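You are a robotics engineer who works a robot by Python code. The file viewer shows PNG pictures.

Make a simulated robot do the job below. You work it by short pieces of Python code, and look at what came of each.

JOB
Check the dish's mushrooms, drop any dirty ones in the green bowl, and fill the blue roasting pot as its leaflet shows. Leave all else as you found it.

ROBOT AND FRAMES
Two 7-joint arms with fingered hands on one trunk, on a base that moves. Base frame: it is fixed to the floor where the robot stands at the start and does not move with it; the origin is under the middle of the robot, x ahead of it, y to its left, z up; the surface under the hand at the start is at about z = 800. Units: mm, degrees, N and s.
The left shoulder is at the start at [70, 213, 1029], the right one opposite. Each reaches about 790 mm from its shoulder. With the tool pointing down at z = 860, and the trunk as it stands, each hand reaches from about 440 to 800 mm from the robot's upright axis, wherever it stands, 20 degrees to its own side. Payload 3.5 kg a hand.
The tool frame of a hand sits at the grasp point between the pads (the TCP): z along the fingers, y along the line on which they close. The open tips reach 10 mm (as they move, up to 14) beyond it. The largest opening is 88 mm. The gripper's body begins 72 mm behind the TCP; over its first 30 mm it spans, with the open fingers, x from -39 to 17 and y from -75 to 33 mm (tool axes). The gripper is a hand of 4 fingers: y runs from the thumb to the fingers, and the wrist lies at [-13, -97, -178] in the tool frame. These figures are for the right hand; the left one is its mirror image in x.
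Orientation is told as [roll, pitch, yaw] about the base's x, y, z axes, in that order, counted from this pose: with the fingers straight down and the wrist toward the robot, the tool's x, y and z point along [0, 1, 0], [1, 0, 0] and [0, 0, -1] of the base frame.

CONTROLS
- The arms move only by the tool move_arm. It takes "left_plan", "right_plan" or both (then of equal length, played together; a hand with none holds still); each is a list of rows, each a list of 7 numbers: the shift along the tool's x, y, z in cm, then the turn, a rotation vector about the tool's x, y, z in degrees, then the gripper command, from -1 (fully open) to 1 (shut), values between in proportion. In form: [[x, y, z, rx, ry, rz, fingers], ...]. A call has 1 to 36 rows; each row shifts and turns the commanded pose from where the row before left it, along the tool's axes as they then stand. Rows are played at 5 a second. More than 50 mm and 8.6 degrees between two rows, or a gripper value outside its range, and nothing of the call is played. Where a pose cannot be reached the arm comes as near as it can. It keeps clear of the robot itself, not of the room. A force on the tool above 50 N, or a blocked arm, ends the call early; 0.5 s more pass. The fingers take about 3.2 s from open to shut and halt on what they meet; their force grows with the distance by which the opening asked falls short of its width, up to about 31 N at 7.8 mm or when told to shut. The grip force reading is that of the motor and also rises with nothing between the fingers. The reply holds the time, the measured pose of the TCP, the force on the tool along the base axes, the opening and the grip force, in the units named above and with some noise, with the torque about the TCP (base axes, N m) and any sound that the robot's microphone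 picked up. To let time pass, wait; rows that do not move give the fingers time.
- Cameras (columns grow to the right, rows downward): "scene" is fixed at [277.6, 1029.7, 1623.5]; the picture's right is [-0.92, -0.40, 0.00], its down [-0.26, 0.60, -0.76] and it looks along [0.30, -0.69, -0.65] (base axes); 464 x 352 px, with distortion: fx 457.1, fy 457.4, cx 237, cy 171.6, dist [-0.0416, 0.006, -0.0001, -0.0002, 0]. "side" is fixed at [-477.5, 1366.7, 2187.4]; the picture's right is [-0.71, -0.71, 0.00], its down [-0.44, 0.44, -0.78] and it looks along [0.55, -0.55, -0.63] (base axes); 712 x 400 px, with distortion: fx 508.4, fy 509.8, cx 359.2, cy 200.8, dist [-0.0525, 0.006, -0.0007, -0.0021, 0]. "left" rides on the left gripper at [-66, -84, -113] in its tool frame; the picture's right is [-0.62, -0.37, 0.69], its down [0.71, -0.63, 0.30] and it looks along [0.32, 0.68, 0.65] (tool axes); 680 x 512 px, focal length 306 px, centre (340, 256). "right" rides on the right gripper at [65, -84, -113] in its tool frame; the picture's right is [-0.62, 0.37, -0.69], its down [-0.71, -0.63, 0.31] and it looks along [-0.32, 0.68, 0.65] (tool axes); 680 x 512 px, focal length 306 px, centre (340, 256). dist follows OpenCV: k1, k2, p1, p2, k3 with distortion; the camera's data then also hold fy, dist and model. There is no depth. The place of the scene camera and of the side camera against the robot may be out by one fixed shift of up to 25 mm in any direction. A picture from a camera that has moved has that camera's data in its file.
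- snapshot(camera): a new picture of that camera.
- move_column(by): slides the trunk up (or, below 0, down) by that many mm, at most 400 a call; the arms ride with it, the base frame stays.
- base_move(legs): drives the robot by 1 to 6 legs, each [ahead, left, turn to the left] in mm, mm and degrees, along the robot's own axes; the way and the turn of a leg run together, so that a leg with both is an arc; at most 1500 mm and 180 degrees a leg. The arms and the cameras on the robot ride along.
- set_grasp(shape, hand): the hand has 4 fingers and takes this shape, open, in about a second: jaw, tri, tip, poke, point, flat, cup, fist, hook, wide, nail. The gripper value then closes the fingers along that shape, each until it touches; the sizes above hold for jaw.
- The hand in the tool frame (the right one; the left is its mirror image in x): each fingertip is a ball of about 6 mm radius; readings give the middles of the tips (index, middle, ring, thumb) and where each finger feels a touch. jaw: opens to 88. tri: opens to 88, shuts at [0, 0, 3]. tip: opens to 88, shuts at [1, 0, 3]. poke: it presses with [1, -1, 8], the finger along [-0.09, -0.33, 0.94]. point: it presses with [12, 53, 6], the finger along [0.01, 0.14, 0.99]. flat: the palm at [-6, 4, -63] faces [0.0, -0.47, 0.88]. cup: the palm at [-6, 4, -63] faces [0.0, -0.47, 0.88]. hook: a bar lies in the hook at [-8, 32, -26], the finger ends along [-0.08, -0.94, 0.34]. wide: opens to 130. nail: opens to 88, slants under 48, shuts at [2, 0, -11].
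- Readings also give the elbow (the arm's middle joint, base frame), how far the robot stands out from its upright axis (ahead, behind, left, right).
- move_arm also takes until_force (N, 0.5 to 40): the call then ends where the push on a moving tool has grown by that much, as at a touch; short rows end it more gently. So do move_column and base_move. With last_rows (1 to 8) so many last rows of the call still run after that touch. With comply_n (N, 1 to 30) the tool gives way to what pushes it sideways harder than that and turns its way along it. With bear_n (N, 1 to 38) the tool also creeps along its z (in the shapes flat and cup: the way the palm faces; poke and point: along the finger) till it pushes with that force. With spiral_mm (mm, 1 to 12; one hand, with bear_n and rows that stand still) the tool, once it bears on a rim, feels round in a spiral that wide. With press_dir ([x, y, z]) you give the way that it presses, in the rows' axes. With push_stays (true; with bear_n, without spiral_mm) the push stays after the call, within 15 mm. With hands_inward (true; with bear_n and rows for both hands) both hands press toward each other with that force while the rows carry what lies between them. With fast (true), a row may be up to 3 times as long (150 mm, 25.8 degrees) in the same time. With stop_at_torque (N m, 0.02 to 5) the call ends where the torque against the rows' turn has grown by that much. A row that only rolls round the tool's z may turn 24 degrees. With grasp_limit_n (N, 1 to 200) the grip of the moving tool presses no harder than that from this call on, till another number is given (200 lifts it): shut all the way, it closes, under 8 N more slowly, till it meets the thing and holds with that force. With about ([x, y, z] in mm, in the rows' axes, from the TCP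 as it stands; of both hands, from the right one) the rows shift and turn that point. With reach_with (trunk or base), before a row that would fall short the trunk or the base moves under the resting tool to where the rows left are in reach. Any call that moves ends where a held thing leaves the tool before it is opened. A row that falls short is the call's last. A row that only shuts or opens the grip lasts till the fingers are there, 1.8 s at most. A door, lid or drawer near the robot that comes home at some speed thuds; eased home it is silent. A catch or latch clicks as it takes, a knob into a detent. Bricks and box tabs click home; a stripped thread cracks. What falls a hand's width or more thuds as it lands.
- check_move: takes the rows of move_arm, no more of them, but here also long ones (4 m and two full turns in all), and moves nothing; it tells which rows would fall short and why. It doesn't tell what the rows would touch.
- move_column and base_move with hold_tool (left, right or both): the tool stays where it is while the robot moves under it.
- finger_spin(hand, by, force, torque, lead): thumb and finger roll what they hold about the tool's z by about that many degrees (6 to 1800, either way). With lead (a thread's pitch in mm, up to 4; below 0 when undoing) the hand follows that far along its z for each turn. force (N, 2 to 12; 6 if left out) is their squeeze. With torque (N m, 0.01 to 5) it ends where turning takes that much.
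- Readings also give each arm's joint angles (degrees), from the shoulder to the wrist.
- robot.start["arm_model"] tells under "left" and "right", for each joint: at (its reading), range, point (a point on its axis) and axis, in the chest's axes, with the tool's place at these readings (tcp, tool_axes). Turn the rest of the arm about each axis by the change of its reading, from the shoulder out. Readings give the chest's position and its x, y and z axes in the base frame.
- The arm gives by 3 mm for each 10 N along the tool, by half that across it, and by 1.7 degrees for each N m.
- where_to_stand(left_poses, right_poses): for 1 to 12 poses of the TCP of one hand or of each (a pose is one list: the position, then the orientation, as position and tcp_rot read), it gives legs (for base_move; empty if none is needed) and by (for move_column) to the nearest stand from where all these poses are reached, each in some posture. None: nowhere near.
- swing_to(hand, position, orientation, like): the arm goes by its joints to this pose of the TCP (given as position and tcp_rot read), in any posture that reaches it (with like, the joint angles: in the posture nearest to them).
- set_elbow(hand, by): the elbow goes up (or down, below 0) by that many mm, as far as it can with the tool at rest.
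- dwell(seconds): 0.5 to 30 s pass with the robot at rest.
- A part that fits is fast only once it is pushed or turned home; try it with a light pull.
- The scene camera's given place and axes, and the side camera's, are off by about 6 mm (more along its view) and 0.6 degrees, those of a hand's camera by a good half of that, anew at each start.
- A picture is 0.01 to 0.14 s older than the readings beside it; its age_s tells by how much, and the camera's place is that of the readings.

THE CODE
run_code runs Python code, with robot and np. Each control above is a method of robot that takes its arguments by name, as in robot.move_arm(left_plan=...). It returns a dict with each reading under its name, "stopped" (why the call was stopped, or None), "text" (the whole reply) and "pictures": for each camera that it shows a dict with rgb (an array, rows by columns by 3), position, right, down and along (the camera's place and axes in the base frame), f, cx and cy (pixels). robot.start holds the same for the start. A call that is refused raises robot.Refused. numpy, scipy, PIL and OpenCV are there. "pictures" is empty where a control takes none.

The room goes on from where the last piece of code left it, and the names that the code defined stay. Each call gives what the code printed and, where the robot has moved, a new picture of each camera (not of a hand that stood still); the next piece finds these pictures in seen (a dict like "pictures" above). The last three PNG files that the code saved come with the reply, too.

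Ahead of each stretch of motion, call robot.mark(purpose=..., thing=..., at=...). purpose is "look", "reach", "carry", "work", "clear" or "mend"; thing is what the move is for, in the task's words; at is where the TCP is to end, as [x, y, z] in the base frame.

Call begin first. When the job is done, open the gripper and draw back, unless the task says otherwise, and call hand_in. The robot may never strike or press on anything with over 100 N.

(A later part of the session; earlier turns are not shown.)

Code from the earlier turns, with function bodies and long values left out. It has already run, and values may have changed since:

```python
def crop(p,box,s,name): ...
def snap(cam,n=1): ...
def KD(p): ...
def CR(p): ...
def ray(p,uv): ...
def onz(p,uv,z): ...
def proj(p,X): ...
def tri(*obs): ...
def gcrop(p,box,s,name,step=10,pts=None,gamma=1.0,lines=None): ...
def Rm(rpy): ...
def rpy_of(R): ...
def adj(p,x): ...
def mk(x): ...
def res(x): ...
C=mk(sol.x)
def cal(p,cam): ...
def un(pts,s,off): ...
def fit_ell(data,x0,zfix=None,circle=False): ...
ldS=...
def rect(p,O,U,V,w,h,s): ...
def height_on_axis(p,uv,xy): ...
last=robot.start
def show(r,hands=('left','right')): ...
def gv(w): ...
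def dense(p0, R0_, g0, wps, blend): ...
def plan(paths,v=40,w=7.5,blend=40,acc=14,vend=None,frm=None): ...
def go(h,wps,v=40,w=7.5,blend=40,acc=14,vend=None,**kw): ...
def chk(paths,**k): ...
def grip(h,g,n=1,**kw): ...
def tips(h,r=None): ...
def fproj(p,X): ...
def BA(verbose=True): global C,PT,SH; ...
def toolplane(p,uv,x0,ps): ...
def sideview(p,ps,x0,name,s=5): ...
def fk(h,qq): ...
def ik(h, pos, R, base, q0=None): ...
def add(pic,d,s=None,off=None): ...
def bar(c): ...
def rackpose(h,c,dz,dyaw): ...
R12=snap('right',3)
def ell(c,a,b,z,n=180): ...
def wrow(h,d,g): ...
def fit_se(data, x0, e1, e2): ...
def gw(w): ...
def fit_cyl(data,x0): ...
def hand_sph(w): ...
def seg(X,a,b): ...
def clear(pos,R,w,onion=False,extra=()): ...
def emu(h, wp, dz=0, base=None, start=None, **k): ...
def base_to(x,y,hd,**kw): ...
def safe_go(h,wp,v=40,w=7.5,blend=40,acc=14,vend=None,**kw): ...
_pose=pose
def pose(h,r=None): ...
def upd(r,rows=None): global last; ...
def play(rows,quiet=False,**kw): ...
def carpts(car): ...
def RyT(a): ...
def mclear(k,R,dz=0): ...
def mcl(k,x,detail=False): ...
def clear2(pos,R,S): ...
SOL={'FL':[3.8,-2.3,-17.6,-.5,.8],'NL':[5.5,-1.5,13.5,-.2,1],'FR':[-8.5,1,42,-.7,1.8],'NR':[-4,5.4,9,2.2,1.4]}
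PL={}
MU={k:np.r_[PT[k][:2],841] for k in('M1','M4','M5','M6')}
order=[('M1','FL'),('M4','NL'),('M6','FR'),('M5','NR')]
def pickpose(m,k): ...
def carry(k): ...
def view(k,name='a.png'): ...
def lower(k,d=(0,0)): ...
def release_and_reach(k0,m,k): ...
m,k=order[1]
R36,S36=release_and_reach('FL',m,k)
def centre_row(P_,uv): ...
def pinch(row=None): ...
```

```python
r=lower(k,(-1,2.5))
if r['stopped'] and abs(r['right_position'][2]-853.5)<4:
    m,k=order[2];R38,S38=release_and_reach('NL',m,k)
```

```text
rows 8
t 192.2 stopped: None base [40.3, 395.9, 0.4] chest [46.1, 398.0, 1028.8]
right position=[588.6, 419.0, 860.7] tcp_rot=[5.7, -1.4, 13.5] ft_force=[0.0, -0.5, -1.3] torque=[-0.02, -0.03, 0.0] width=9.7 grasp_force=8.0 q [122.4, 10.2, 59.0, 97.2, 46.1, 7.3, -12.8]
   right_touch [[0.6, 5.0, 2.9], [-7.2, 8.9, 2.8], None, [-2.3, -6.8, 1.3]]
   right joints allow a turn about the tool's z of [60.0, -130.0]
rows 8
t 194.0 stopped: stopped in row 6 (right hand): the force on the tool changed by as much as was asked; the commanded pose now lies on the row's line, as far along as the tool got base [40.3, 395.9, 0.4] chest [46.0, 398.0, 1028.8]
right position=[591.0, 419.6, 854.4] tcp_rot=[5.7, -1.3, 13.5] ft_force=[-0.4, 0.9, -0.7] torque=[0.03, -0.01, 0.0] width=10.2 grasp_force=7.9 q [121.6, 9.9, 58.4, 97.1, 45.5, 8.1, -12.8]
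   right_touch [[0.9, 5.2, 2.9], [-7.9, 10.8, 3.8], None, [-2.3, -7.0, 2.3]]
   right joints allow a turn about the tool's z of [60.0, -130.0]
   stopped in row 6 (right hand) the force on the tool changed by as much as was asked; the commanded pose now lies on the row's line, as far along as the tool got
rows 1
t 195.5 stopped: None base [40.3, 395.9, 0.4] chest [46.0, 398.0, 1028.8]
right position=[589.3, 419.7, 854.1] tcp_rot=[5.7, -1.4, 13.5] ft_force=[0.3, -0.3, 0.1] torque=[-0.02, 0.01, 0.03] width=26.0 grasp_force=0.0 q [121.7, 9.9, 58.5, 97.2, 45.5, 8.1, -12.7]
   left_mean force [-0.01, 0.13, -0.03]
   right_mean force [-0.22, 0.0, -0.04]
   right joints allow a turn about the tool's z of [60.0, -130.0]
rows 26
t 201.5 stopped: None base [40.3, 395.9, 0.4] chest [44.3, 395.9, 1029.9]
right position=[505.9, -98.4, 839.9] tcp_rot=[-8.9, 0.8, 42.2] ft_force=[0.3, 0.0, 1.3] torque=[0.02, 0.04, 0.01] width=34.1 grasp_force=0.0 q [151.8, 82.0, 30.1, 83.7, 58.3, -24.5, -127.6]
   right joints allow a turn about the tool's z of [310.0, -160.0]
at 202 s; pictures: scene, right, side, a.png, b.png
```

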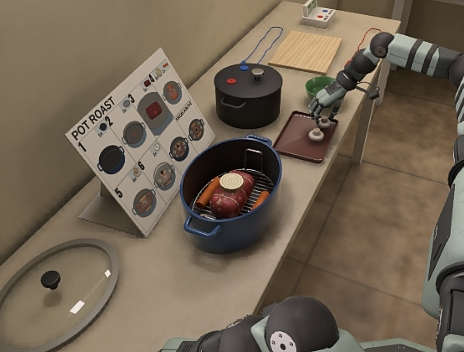

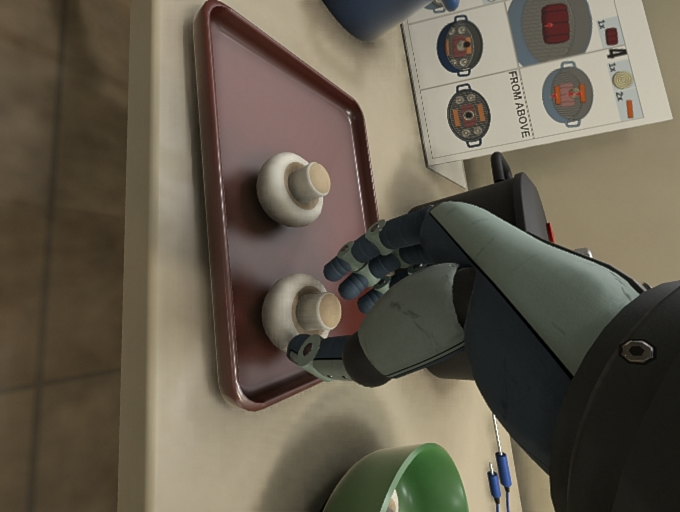

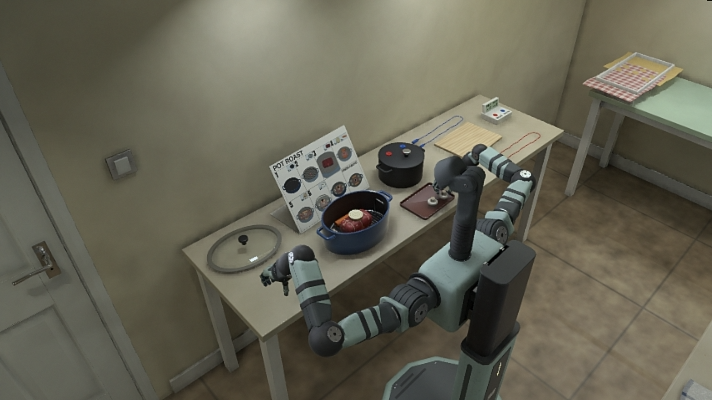

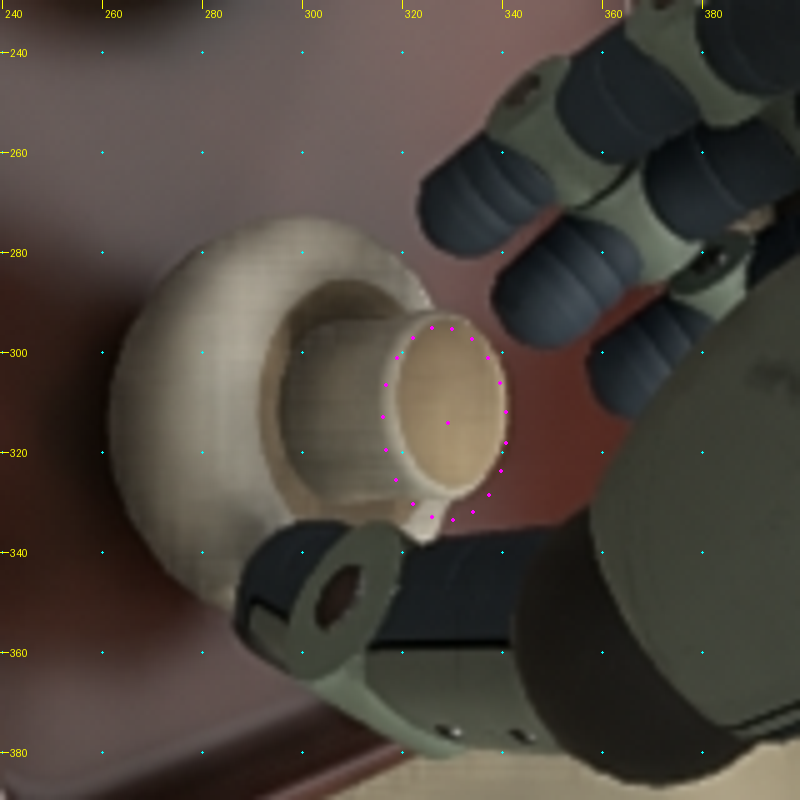

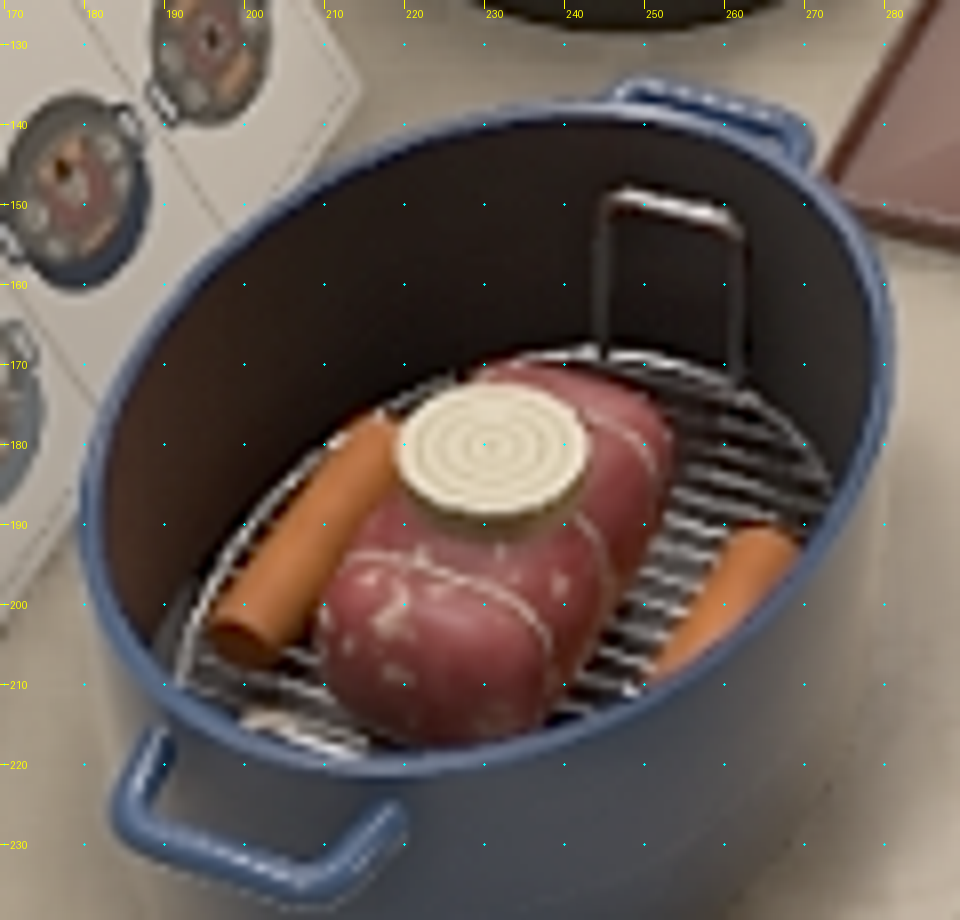

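```python
if pinch():
    r=carry(k);R39=view(k)
```

```text
rows 2
t 203.3 stopped: None base [40.3, 395.9, 0.4] chest [44.3, 395.9, 1029.9]
right position=[505.9, -98.5, 840.0] tcp_rot=[-8.9, 0.8, 41.9] ft_force=[0.4, 0.9, 0.4] torque=[-0.01, -0.01, -0.02] width=11.5 grasp_force=7.7 q [151.8, 82.0, 30.1, 83.7, 58.3, -24.5, -127.7]
   left_mean force [0.05, -0.26, 0.02]
   right_mean force [-0.08, -0.19, 0.17]
   right_touch [[2.8, 7.4, 4.1], [-7.3, 7.9, 2.7], None, [-0.3, -7.9, 1.9]]
   right joints allow a turn about the tool's z of [310.0, -160.0]
rows 19
t 207.8 stopped: None base [40.3, 395.9, 0.4] chest [45.7, 398.8, 1029.5]
right position=[652.9, 227.9, 918.1] tcp_rot=[-8.9, 1.4, 42.1] ft_force=[-1.0, 0.5, -1.2] torque=[0.0, -0.03, -0.01] width=11.4 grasp_force=7.9 q [125.7, 33.8, 55.5, 85.0, 43.2, -15.4, -75.1]
   right_touch [[3.2, 7.5, 3.7], [-6.2, 8.0, 2.6], None, [0.2, -7.7, 1.6]]
   right joints allow a turn about the tool's z of [120.0, -80.0]
at 208 s; pictures: scene, right, side, a.png
```

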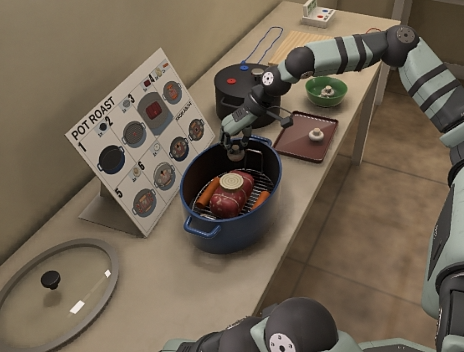

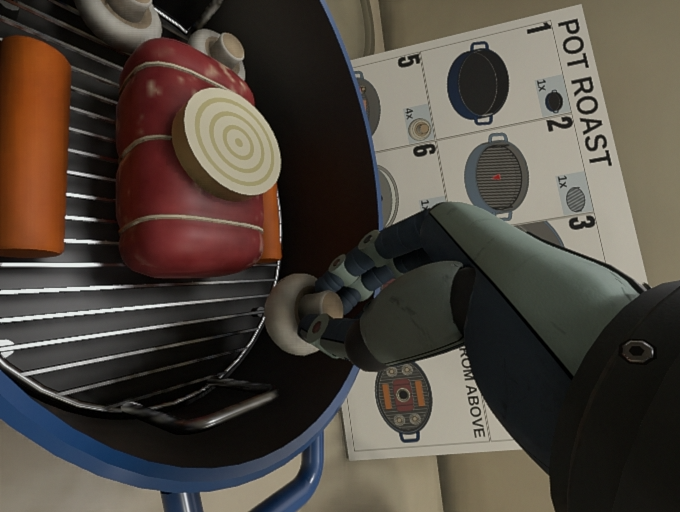

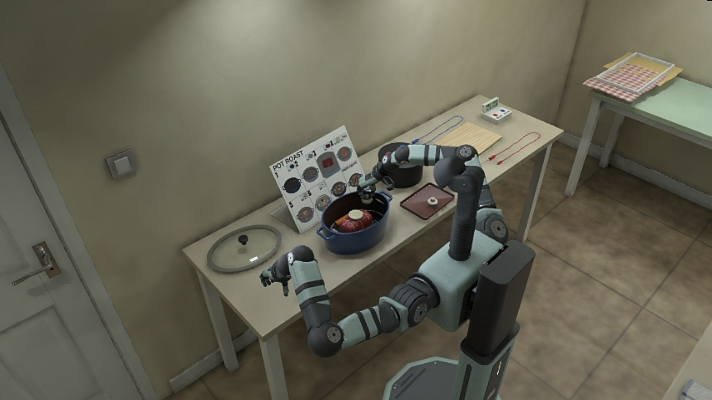

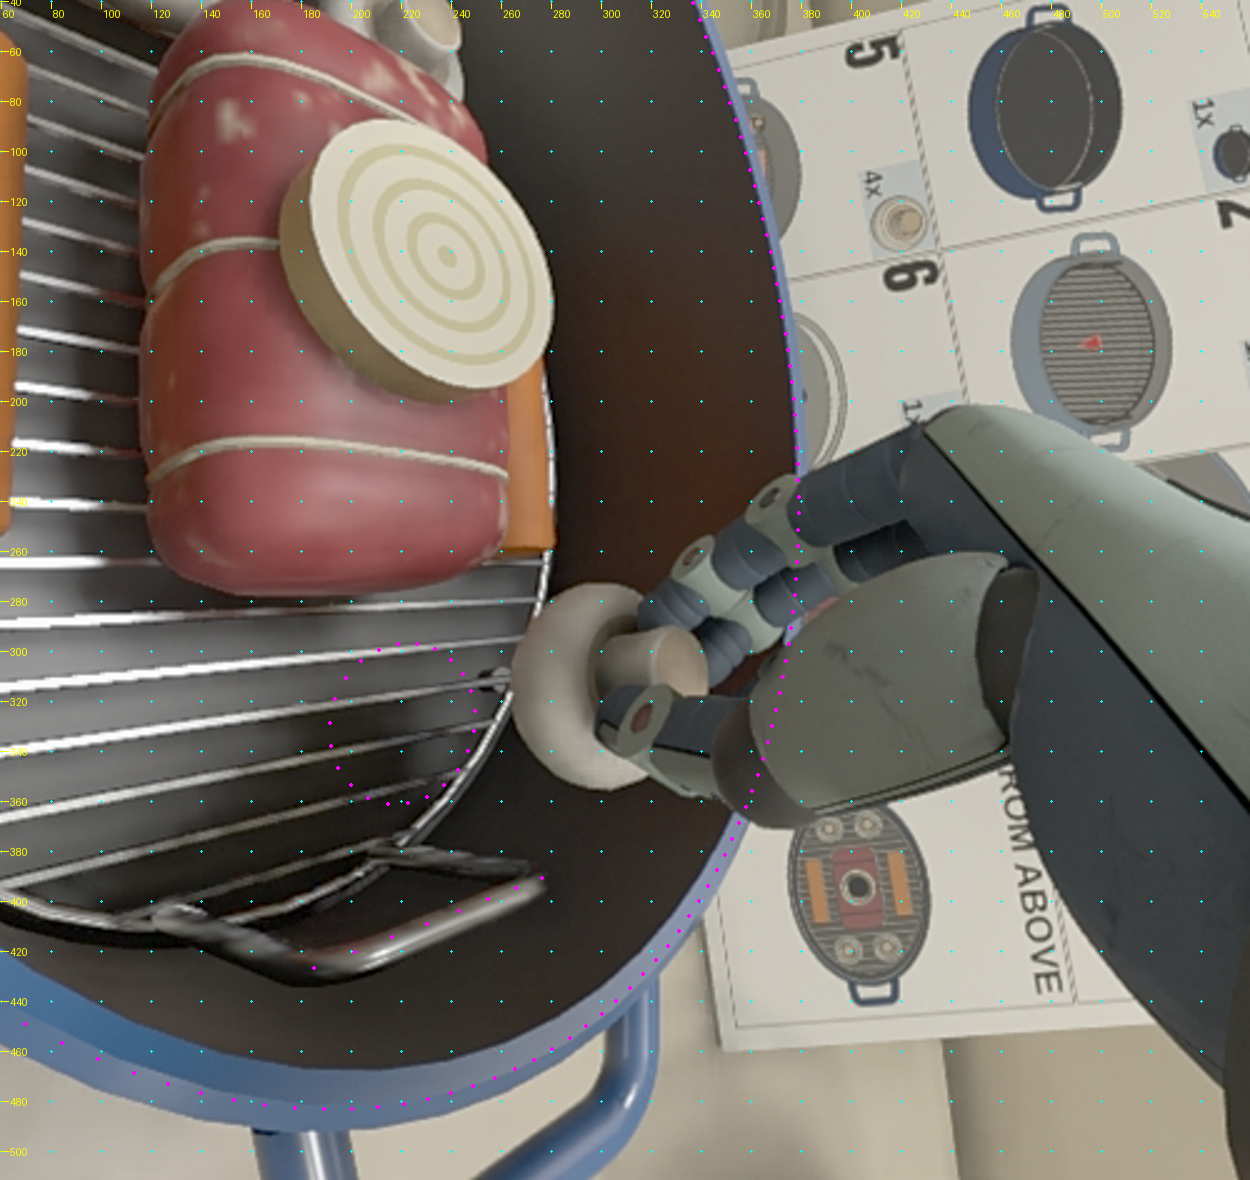

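```python
r=lower(k,(0,-1.5))
if r['stopped'] and abs(r['right_position'][2]-853.5)<4:
    m,k=order[3];R40,S40=release_and_reach('FR',m,k)
```

```text
rows 8
t 209.8 stopped: None base [40.3, 395.9, 0.4] chest [45.7, 398.7, 1029.3]
right position=[651.8, 225.4, 859.1] tcp_rot=[-8.4, 0.8, 42.1] ft_force=[-0.2, 0.4, 1.1] torque=[0.02, -0.01, -0.01] width=11.4 grasp_force=8.3 q [119.0, 36.2, 54.9, 87.8, 38.2, -8.9, -76.4]
   right_touch [[3.3, 8.0, 3.7], [-5.6, 7.9, 3.3], None, [0.2, -7.9, 1.3]]
   right joints allow a turn about the tool's z of [120.0, -80.0]
rows 8
t 211.4 stopped: stopped in row 6 (right hand): the force on the tool changed by as much as was asked; the commanded pose now lies on the row's line, as far along as the tool got base [40.3, 395.9, 0.4] chest [45.7, 398.8, 1029.3]
right position=[651.7, 225.1, 853.1] tcp_rot=[-8.4, 0.8, 42.1] ft_force=[0.5, -0.3, -0.2] torque=[-0.02, 0.01, -0.02] width=11.4 grasp_force=7.5 q [118.4, 36.1, 54.6, 87.7, 37.6, -8.5, -76.4]
   right_touch [[2.7, 7.8, 2.6], [-5.9, 7.6, 2.3], None, [0.3, -7.8, 2.1]]
   right joints allow a turn about the tool's z of [120.0, -80.0]
   stopped in row 6 (right hand) the force on the tool changed by as much as was asked; the commanded pose now lies on the row's line, as far along as the tool got
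rows 1
t 212.9 stopped: None base [40.3, 395.9, 0.4] chest [45.7, 398.8, 1029.3]
right position=[651.3, 224.0, 853.3] tcp_rot=[-8.4, 0.8, 42.1] ft_force=[-0.5, 0.1, -0.2] torque=[0.0, 0.01, 0.01] width=25.8 grasp_force=0.0 q [118.4, 36.2, 54.6, 87.9, 37.5, -8.4, -76.5]
   left_mean force [0.1, 0.03, -0.21]
   right_mean force [0.1, 0.11, 0.11]
   right joints allow a turn about the tool's z of [120.0, -80.0]
rows 20
t 217.8 stopped: None base [40.3, 395.9, 0.4] chest [44.8, 396.4, 1030.6]
right position=[509.9, -27.3, 837.8] tcp_rot=[-4.1, 5.6, 9.2] ft_force=[0.3, 0.4, 0.0] torque=[0.01, 0.03, -0.02] width=33.3 grasp_force=0.1 q [146.7, 78.6, 36.9, 105.2, 60.6, 1.2, -76.3]
   right joints allow a turn about the tool's z of [270.0, -200.0]
at 218 s; pictures: scene, right, side, a.png, b.png
```

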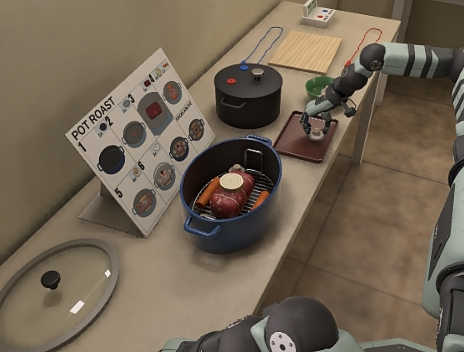

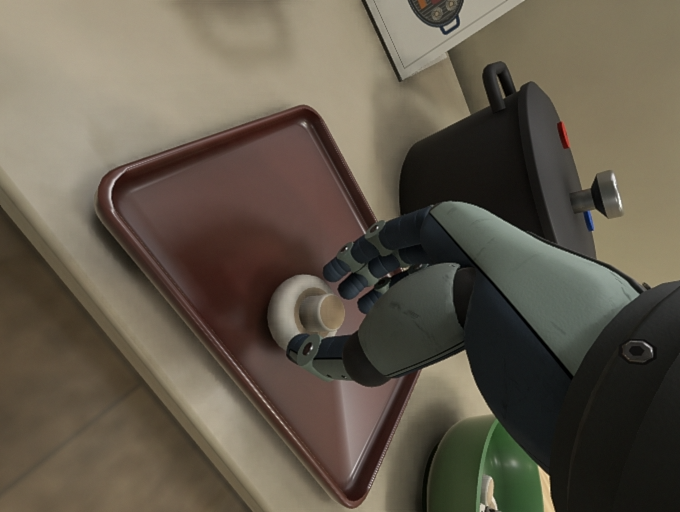

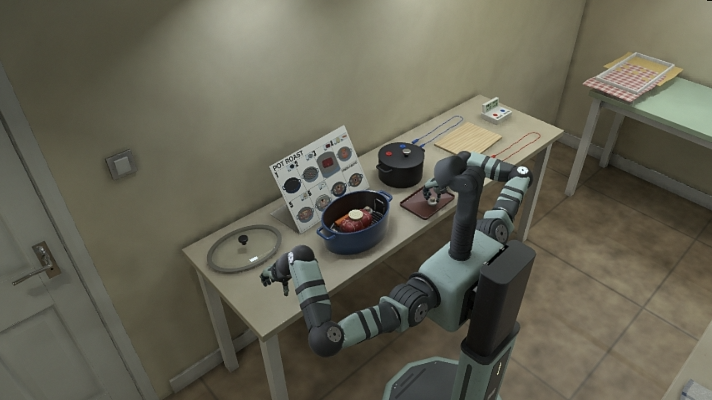

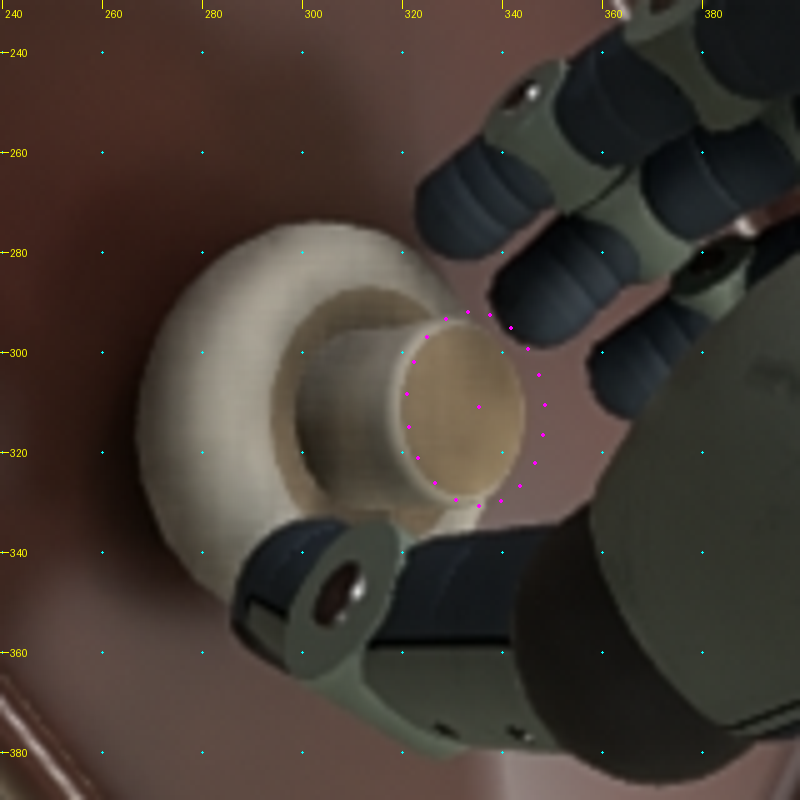

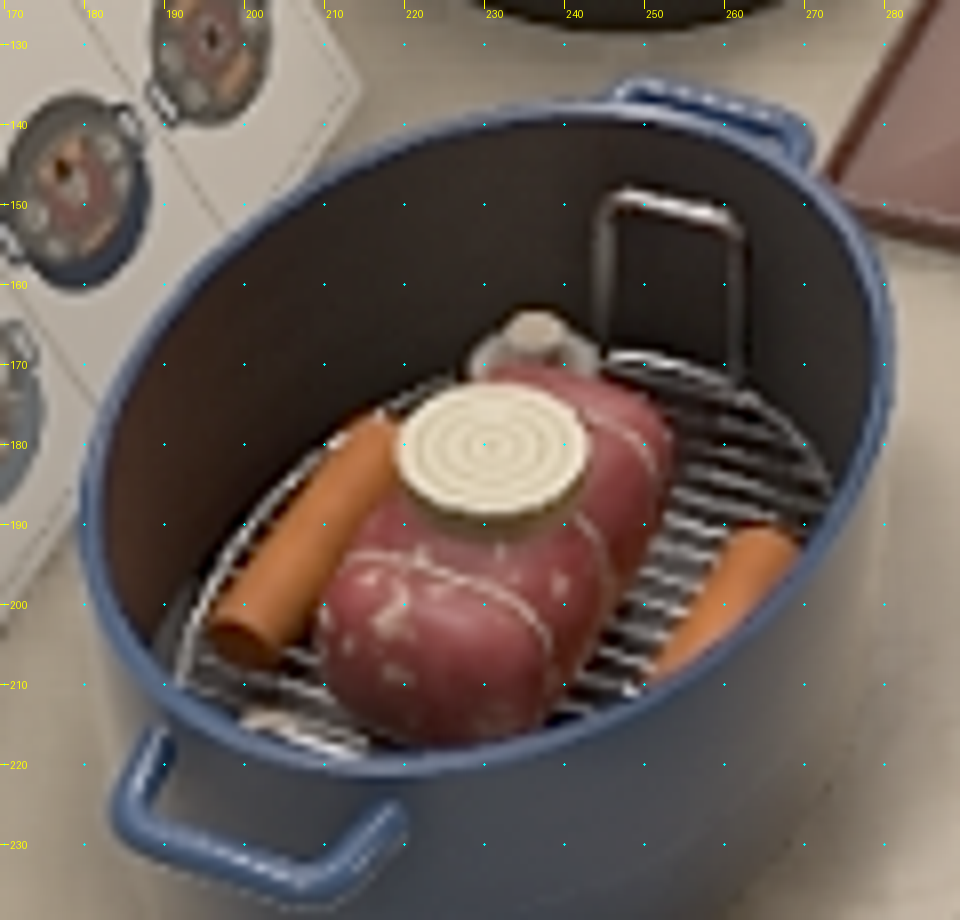

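```python
if pinch():
    r=carry(k);R41=view(k)
    if r['right_grasp_force']>4 and not r['stopped']: r=lower(k,(-1,-1))
L41=snap('left',4);gcrop(L41,(290,0,480,200),6,'b.png',step=10)
gcrop(R12,(500,80,640,250),6,'c.png',step=10,gamma=.7)
```

```text
rows 2
t 219.8 stopped: None base [40.3, 395.9, 0.4] chest [44.9, 396.4, 1030.6]
right position=[510.3, -27.4, 837.8] tcp_rot=[-4.0, 5.6, 9.2] ft_force=[-0.4, 0.3, 0.1] torque=[0.01, -0.01, -0.03] width=16.1 grasp_force=3.6 q [146.6, 78.4, 36.9, 105.1, 60.5, 1.2, -76.3]
   left_mean force [0.17, -0.16, -0.03]
   right_mean force [0.06, 0.14, 0.79]
   right_touch [[3.4, 5.4, 4.0], None, None, [-0.9, -11.8, 2.5]]
   right joints allow a turn about the tool's z of [270.0, -200.0]
at 220 s; pictures: scene, right, side, b.png, c.png
```

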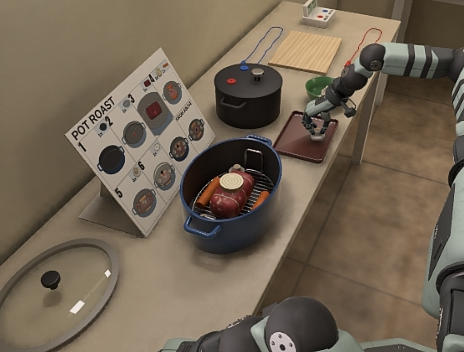

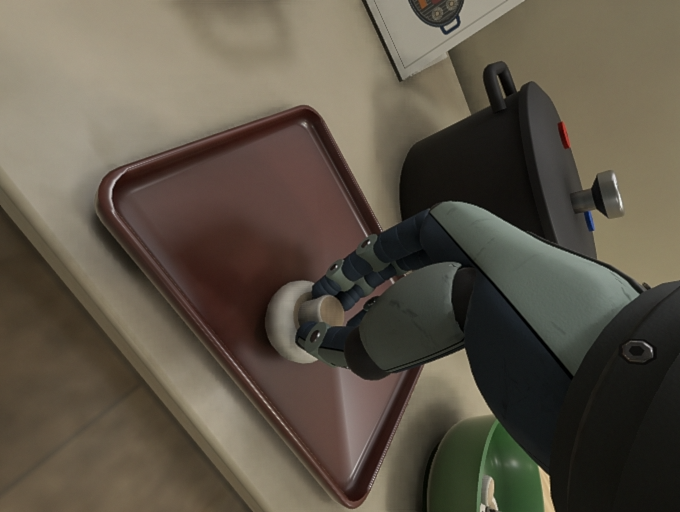

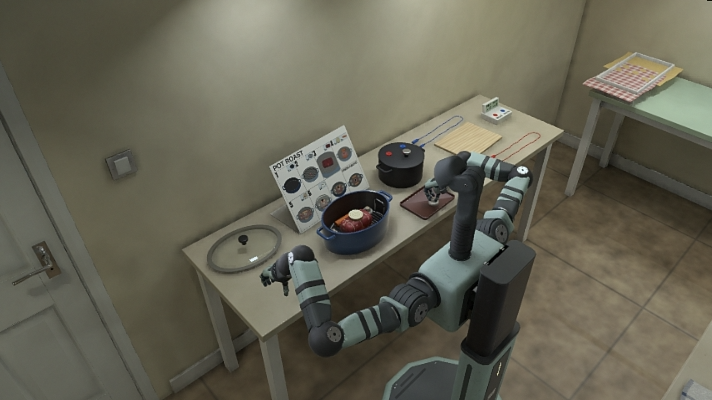

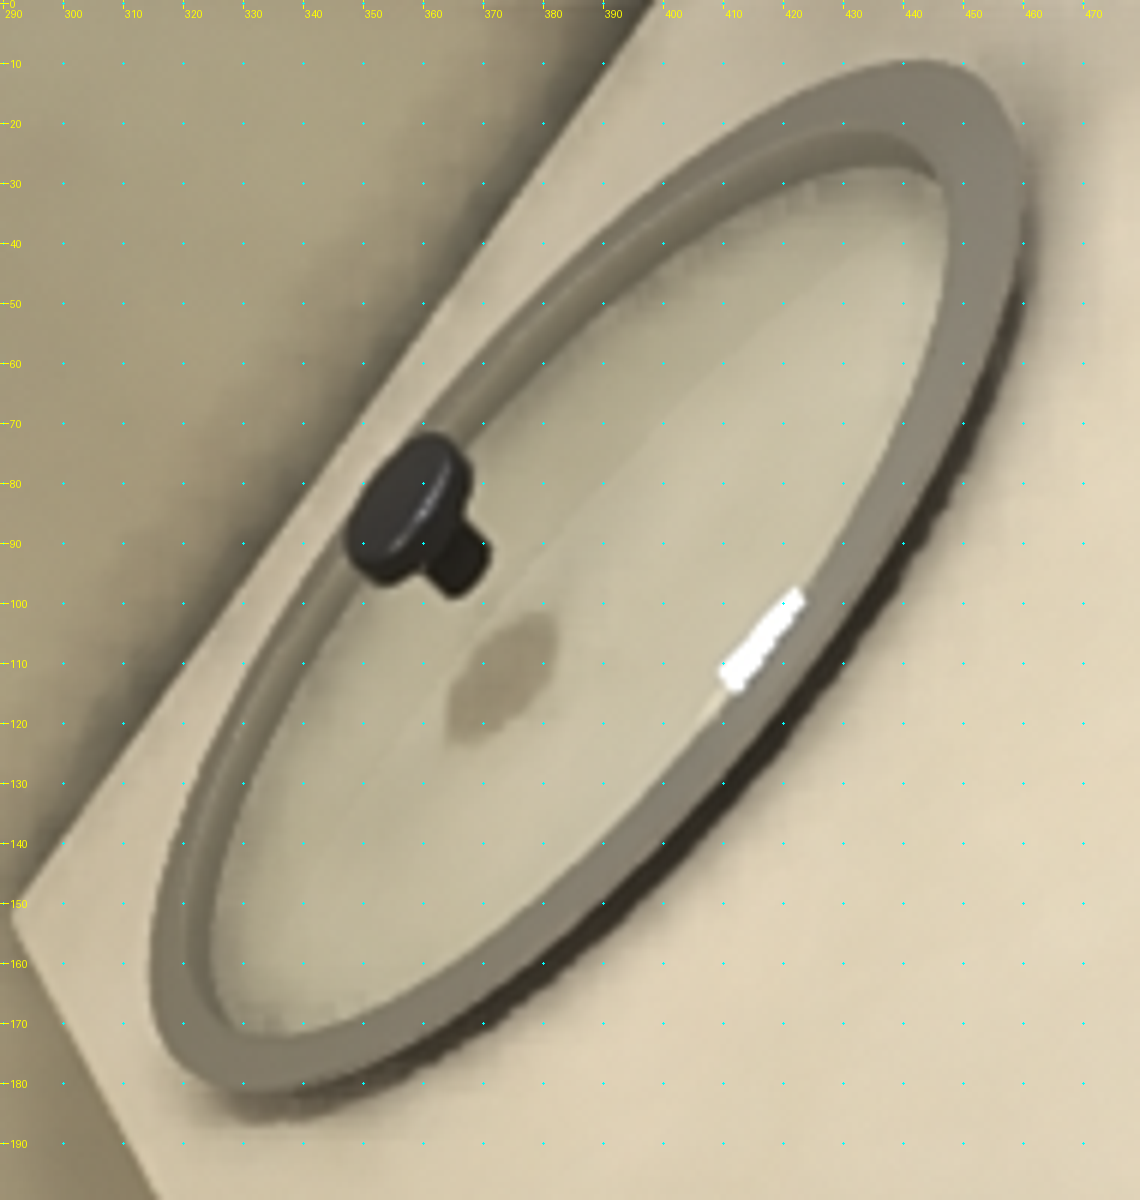

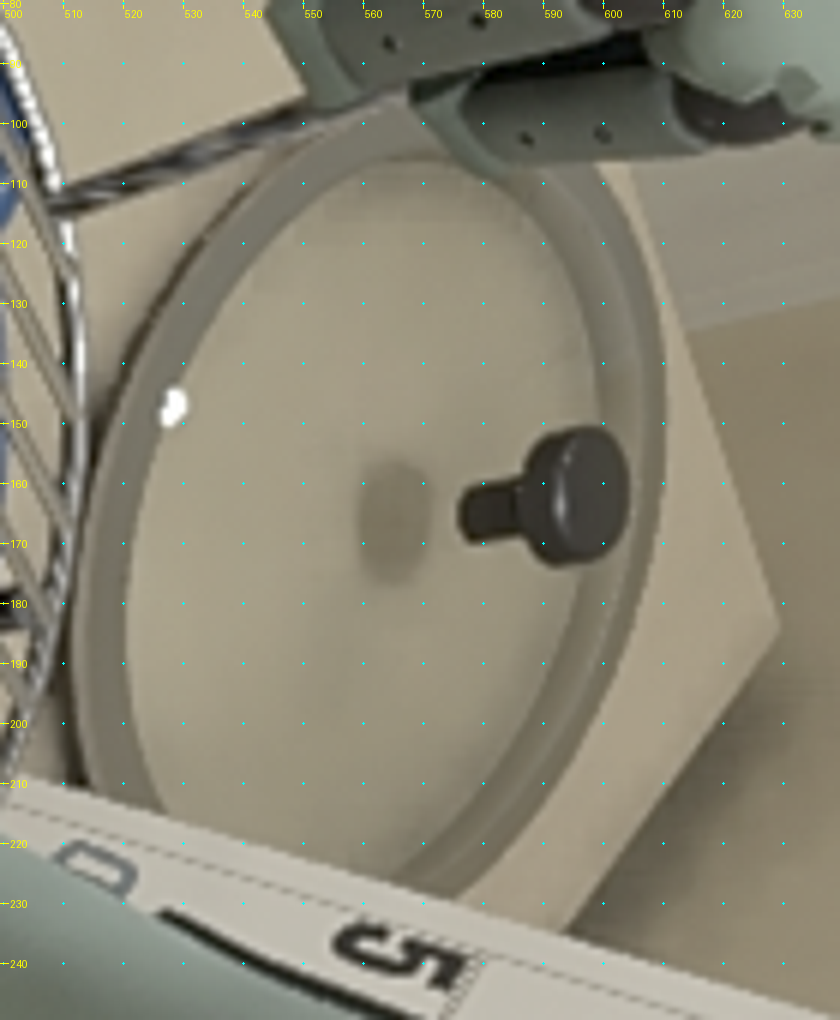

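```python
ok=pinch();print(ok,last['right_fingertips'])
if ok:
    r=carry(k);R41=view(k)
    if r['right_grasp_force']>4 and not r['stopped']: r=lower(k,(-1,-1))
```

```text
rows 2
t 220.3 stopped: None base [40.3, 395.9, 0.4] chest [44.8, 396.3, 1030.6]
right position=[510.3, -27.4, 837.8] tcp_rot=[-4.1, 5.6, 9.2] ft_force=[0.2, -0.1, -0.3] torque=[0.02, -0.03, -0.01] width=16.1 grasp_force=3.1 q [146.6, 78.5, 36.9, 105.1, 60.5, 1.2, -76.3]
   left_mean force [-0.09, 0.19, 0.2]
   right_mean force [-0.03, -0.12, -0.15]
   right_touch [[3.2, 5.1, 3.6], None, None, [-0.9, -12.5, 2.5]]
   right joints allow a turn about the tool's z of [270.0, -200.0]
False [[5.0, 8.1, 3.4], [-9.4, 14.6, 2.8], [-23.9, 6.3, 0.2], [-1.1, -17.2, 1.9]]
at 220 s; pictures: scene, side
```

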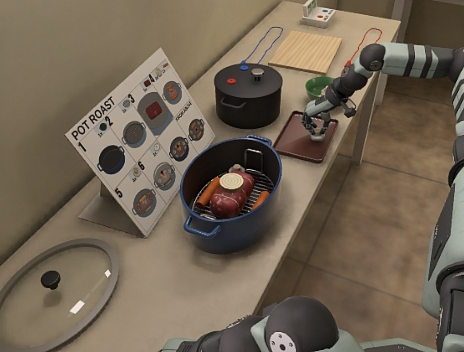

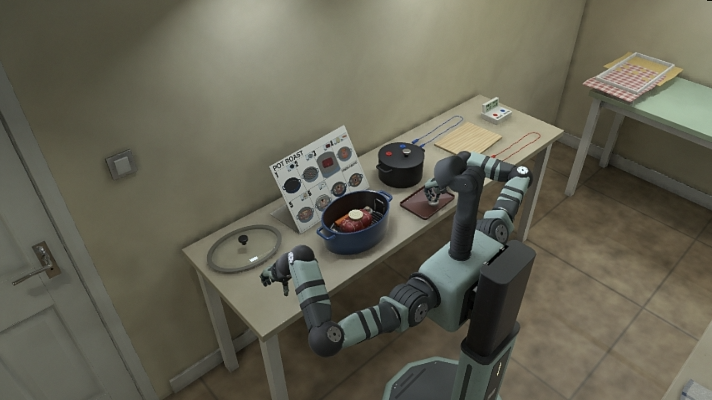

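```python
robot.mark(purpose='mend',thing='clean mushroom',at=[508.5,-28,839])
r=play({'right':[[0,0,0,0,0,0,gw(28)],[0,-.17,-.15,0,0,0,gw(28)]]})
ok=pinch();print(ok,last['right_fingertips'])
R42=snap('right',3);gcrop(R42,(240,230,400,390),5,'a.png',step=20)
```

```text
rows 2
t 222.2 stopped: None base [40.3, 395.9, 0.4] chest [44.8, 396.3, 1030.6]
right position=[509.1, -26.8, 839.2] tcp_rot=[-4.0, 5.6, 9.3] ft_force=[0.4, 0.2, 0.3] torque=[-0.01, 0.0, 0.02] width=27.9 grasp_force=0.0 q [147.1, 78.8, 37.0, 105.4, 61.1, 1.2, -76.2]
   right joints allow a turn about the tool's z of [270.0, -200.0]
rows 2
t 223.9 stopped: None base [40.3, 395.9, 0.4] chest [44.8, 396.5, 1030.7]
right position=[508.1, -27.3, 839.4] tcp_rot=[-4.0, 5.5, 9.2] ft_force=[-0.2, 0.0, 0.3] torque=[0.06, -0.03, 0.01] width=9.1 grasp_force=6.5 q [147.2, 78.7, 37.1, 105.4, 61.2, 1.2, -76.2]
   left_mean force [0.02, 0.07, -0.14]
   right_mean force [0.09, 0.16, 0.26]
   right_touch [[2.1, 5.5, 3.9], [-8.4, 7.0, 4.4], None, [-1.4, -9.2, 3.0]]
   right joints allow a turn about the tool's z of [270.0, -200.0]
True [[4.8, 7.9, 3.7], [-9.6, 10.2, 3.8], [-22.2, 4.6, -0.2], [0.5, -14.3, 2.9]]
at 224 s; pictures: scene, right, side, a.png
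```

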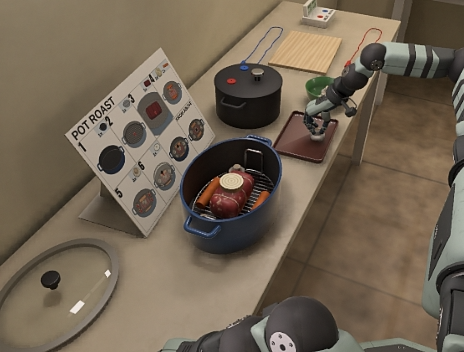

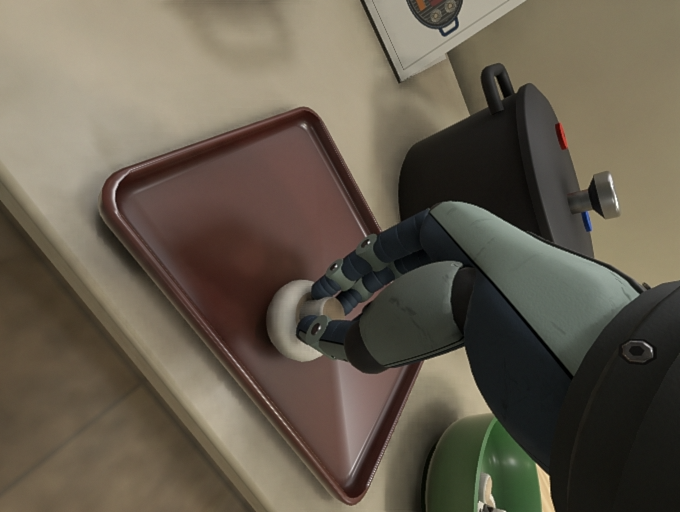

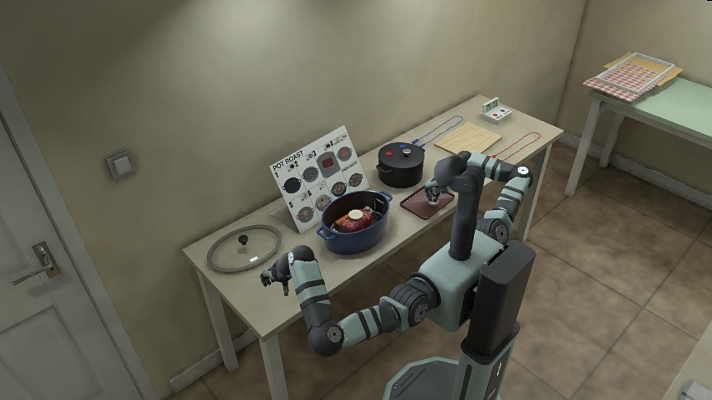

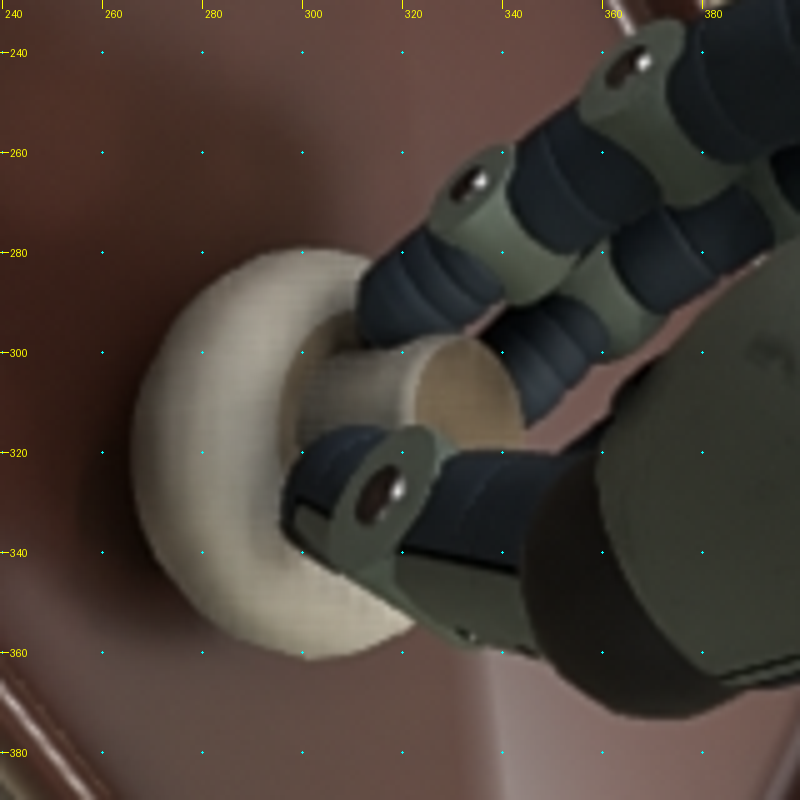

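```python
r=carry(k);R41=view(k)
if r['right_grasp_force']>4 and not r['stopped']: r=lower(k,(-1,0))
cl=cal(L41,'left')
print('knob top',tri((cl,un([(398,497)],6,(290,0))[0]),(C['R12'],un([(592,494)],6,(500,80))[0]),(C['S'],(50,277.7)),(C['D'],(242.5,238))))
print('knob foot',tri((cl,un([(464,568)],6,(290,0))[0]),(C['R12'],un([(476,514)],6,(500,80))[0])))
print('knob r',fit_ell([(cl,un([(428,433),(450,455),(425,520),(365,560),(346,535),(375,470)],6,(290,0)))],[855,695,860,18,18,0],zfix=860,circle=True)[0])
ldL=un([(150,960),(175,830),(250,680),(330,550),(500,325),(650,190),(800,90),(920,59),(1000,105),(1024,190),(1000,320),(920,500),(820,650),(700,800),(560,935),(420,1040),(270,1090),(180,1055)],6,(290,0))
ldR=un([(70,640),(95,470),(160,310),(260,180),(340,125),(620,200),(658,310),(666,430),(645,610),(570,780),(480,890),(88,775)],6,(500,80))
print('lid',*fit_ell([(cl,ldL),(C['R12'],ldR),(C['S'],ldS)],[855,695,815,150,110,0]))
```

```text
rows 17
t 228.1 stopped: None base [40.3, 395.9, 0.4] chest [45.8, 397.8, 1029.3]
right position=[596.3, 226.4, 919.3] tcp_rot=[-4.0, 5.2, 8.6] ft_force=[0.1, 0.0, -0.1] torque=[-0.03, 0.0, 0.0] width=9.8 grasp_force=5.7 q [131.4, 32.2, 57.5, 99.3, 60.6, -4.0, -33.7]
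   right_touch [[2.2, 5.1, 3.7], [-9.0, 7.0, 2.6], None, [-0.4, -9.4, 3.3]]
   right joints allow a turn about the tool's z of [80.0, -130.0]
rows 8
t 230.0 stopped: None base [40.3, 395.9, 0.4] chest [45.9, 397.8, 1029.3]
right position=[592.8, 224.8, 859.6] tcp_rot=[-4.0, 5.3, 8.6] ft_force=[-0.2, -1.2, -0.1] torque=[0.0, -0.02, -0.01] width=9.8 grasp_force=5.7 q [125.7, 33.0, 54.5, 102.9, 55.5, 3.6, -31.9]
   right_touch [[2.3, 5.3, 4.1], [-9.0, 6.8, 3.5], None, [-0.7, -9.0, 3.2]]
   right joints allow a turn about the tool's z of [90.0, -150.0]
rows 8
t 231.6 stopped: stopped in row 5 (right hand): the force on the tool changed by as much as was asked; the commanded pose now lies on the row's line, as far along as the tool got base [40.3, 395.9, 0.4] chest [45.9, 397.7, 1029.3]
right position=[592.9, 227.2, 853.0] tcp_rot=[-4.0, 5.4, 9.2] ft_force=[0.4, 0.2, 0.6] torque=[-0.02, -0.02, -0.01] width=10.9 grasp_force=6.2 q [125.1, 33.0, 54.1, 102.9, 54.7, 4.1, -32.4]
   right_touch [[2.1, 6.2, 3.5], [-8.2, 6.5, 3.1], None, [-0.4, -8.5, 1.5]]
   right joints allow a turn about the tool's z of [90.0, -150.0]
   stopped in row 5 (right hand) the force on the tool changed by as much as was asked; the commanded pose now lies on the row's line, as far along as the tool got
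knob top (array([859.5, 693.2, 856.6]), [2.4, 1.1, 1.8, 1.5])
knob foot (array([860.9, 693.2, 829.8]), [1.5, 1.5])
knob r [858.5 693.2 860.   17.9  18.  699. ]
lid [859.1 692.  810.7 153.5 114.   -4.9] [ 1.7  3.1 -2.1 -2.6  3.3  1.8  2.6  0.7 -2.1 -2.  -2.1 -1.8 -2.7 -2.  -2.1 -0.2 -1.1 -1.2  4.6  3.   1.4 -0.3 -1.9  0.1 -0.  -1.   3.1  2.3  1.5  3.9 -5.4
 -0.6 -2.3 -1.7 -2.2 -2.9 -2.2 -1.3  1.6  3.7  3.3  2.7 -0.4]
at 232 s; pictures: scene, right, side, a.png
```

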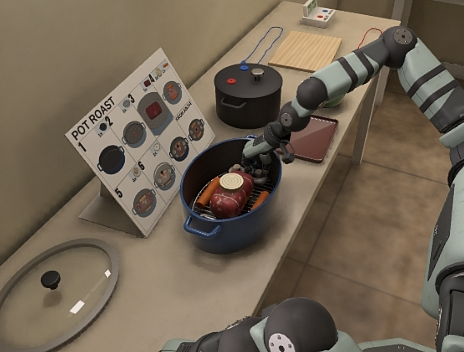

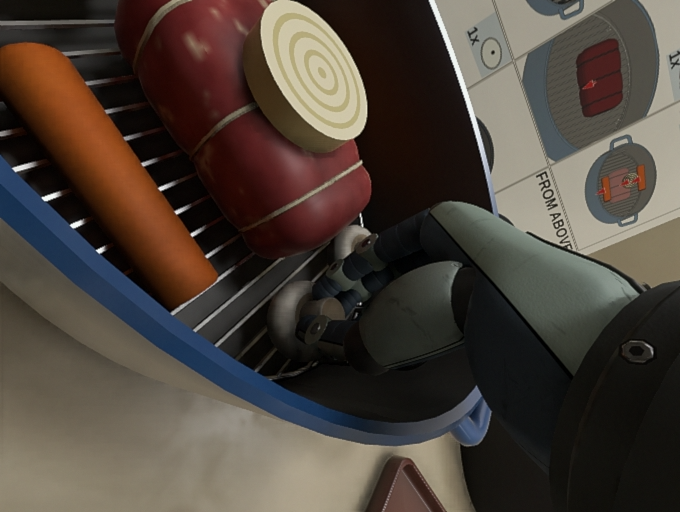

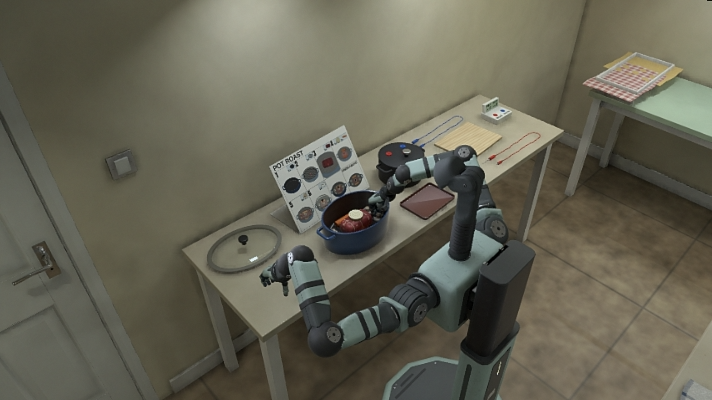

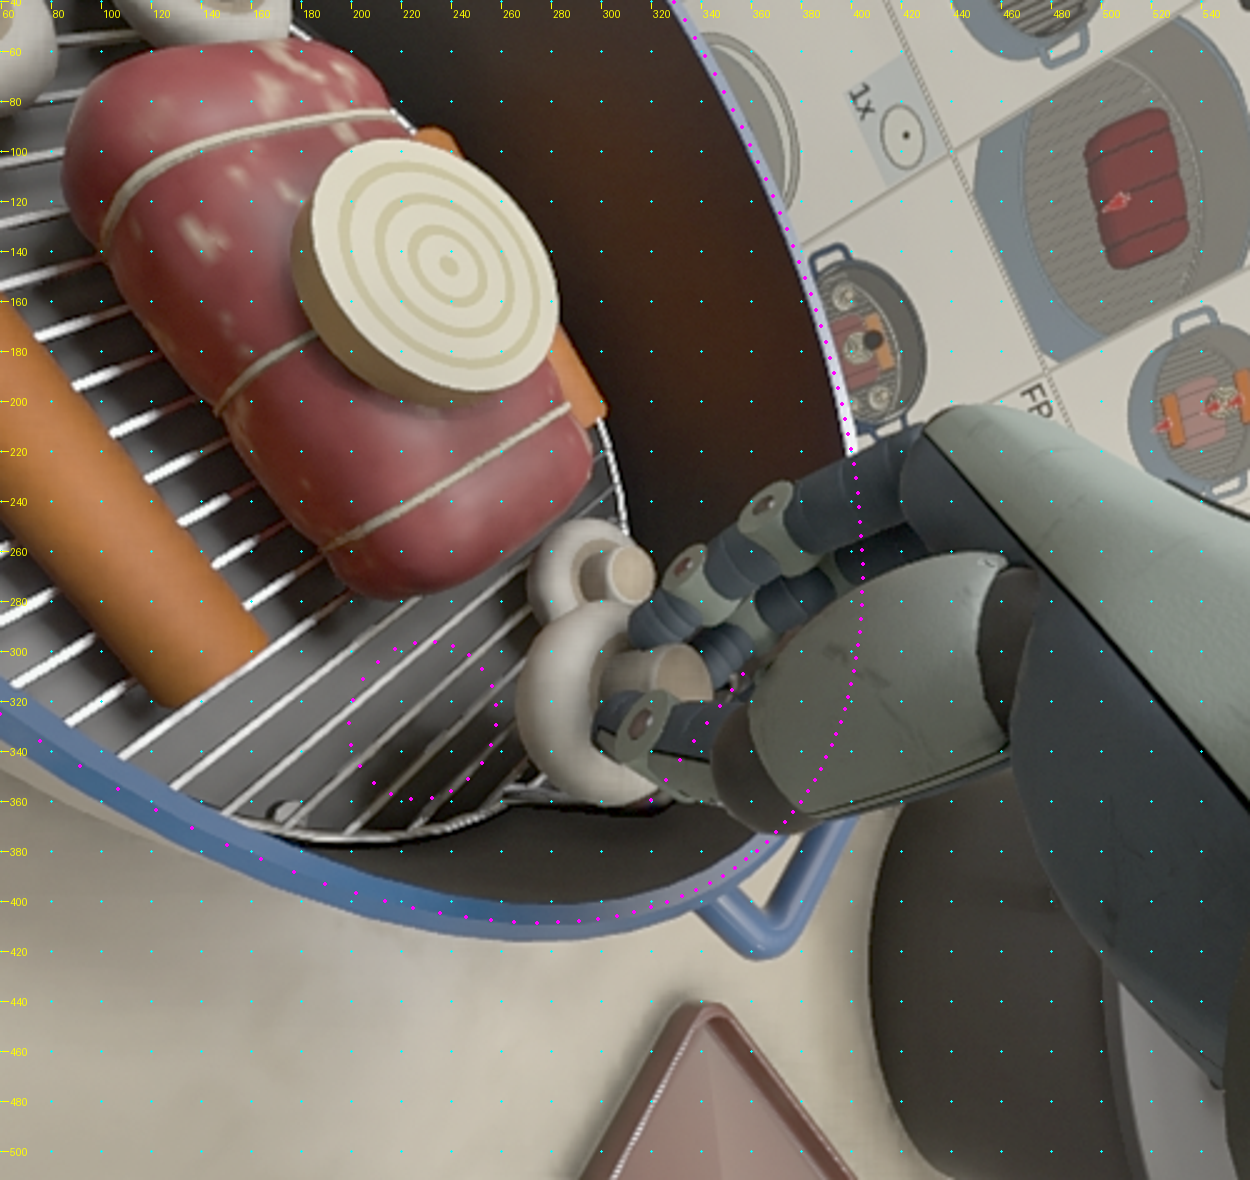

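```python
robot.mark(purpose='clear',thing='clean mushroom',at=[480,50,965])
r=grip('right',gw(26),1)
p,R=pose('right')
pr=[([p[0],p[1],960],R,gw(26)),([480,50,965],[0,0,45],gw(70))]
chk({'right':pr},blend=30,acc=7)
KN=np.array([859.5,693,857])
for B in[(170,400,0),(170,330,0),(190,380,0)]:
    d=np.array([B[0]-40,B[1]-396,0])
    emu('left',[(pose('left')[0]+d+[1,0,0],[0,0,0]),(KN+[0,0,60],[0,0,-5]),(KN+[0,0,-15],[0,0,-5]),(KN+[0,0,60],[0,0,-5]),([630,660,990],[0,0,0]),([622,319,990],[0,0,0]),([622,319,945],[0,0,0])],0,B)
    emu('left',[(pose('left')[0]+d+[1,0,0],[0,0,0]),(KN+[0,0,60],[0,0,-25]),(KN+[0,0,-15],[0,0,-25]),(KN+[0,0,60],[0,0,-25]),([630,660,990],[0,0,-20]),([622,319,990],[0,0,-20]),([622,319,945],[0,0,-20])],0,B)
```

```text
rows 1
t 233.0 stopped: None base [40.3, 395.9, 0.4] chest [45.8, 397.8, 1029.4]
right position=[592.9, 227.3, 853.3] tcp_rot=[-4.1, 5.3, 9.2] ft_force=[-0.1, 0.2, 0.1] torque=[-0.02, 0.01, -0.02] width=25.4 grasp_force=0.0 q [125.1, 33.0, 54.2, 102.9, 54.7, 4.1, -32.3]
   left_mean force [-0.11, -0.03, 0.09]
   right_mean force [0.13, 0.22, 0.11]
   right joints allow a turn about the tool's z of [90.0, -150.0]
14 rows: every row is in reach
right fingertips at the last pose, as now bent (base frame): [[490.0, 67.0, 962.0], [500.0, 57.0, 963.0], [510.0, 47.0, 966.0], [466.0, 36.0, 964.0]]
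18 every row is in reach
18 every row is in reach
17 every row is in reach
17 every row is in reach
17 every row is in reach
17 every row is in reach
at 233 s; pictures: scene, right, side
```

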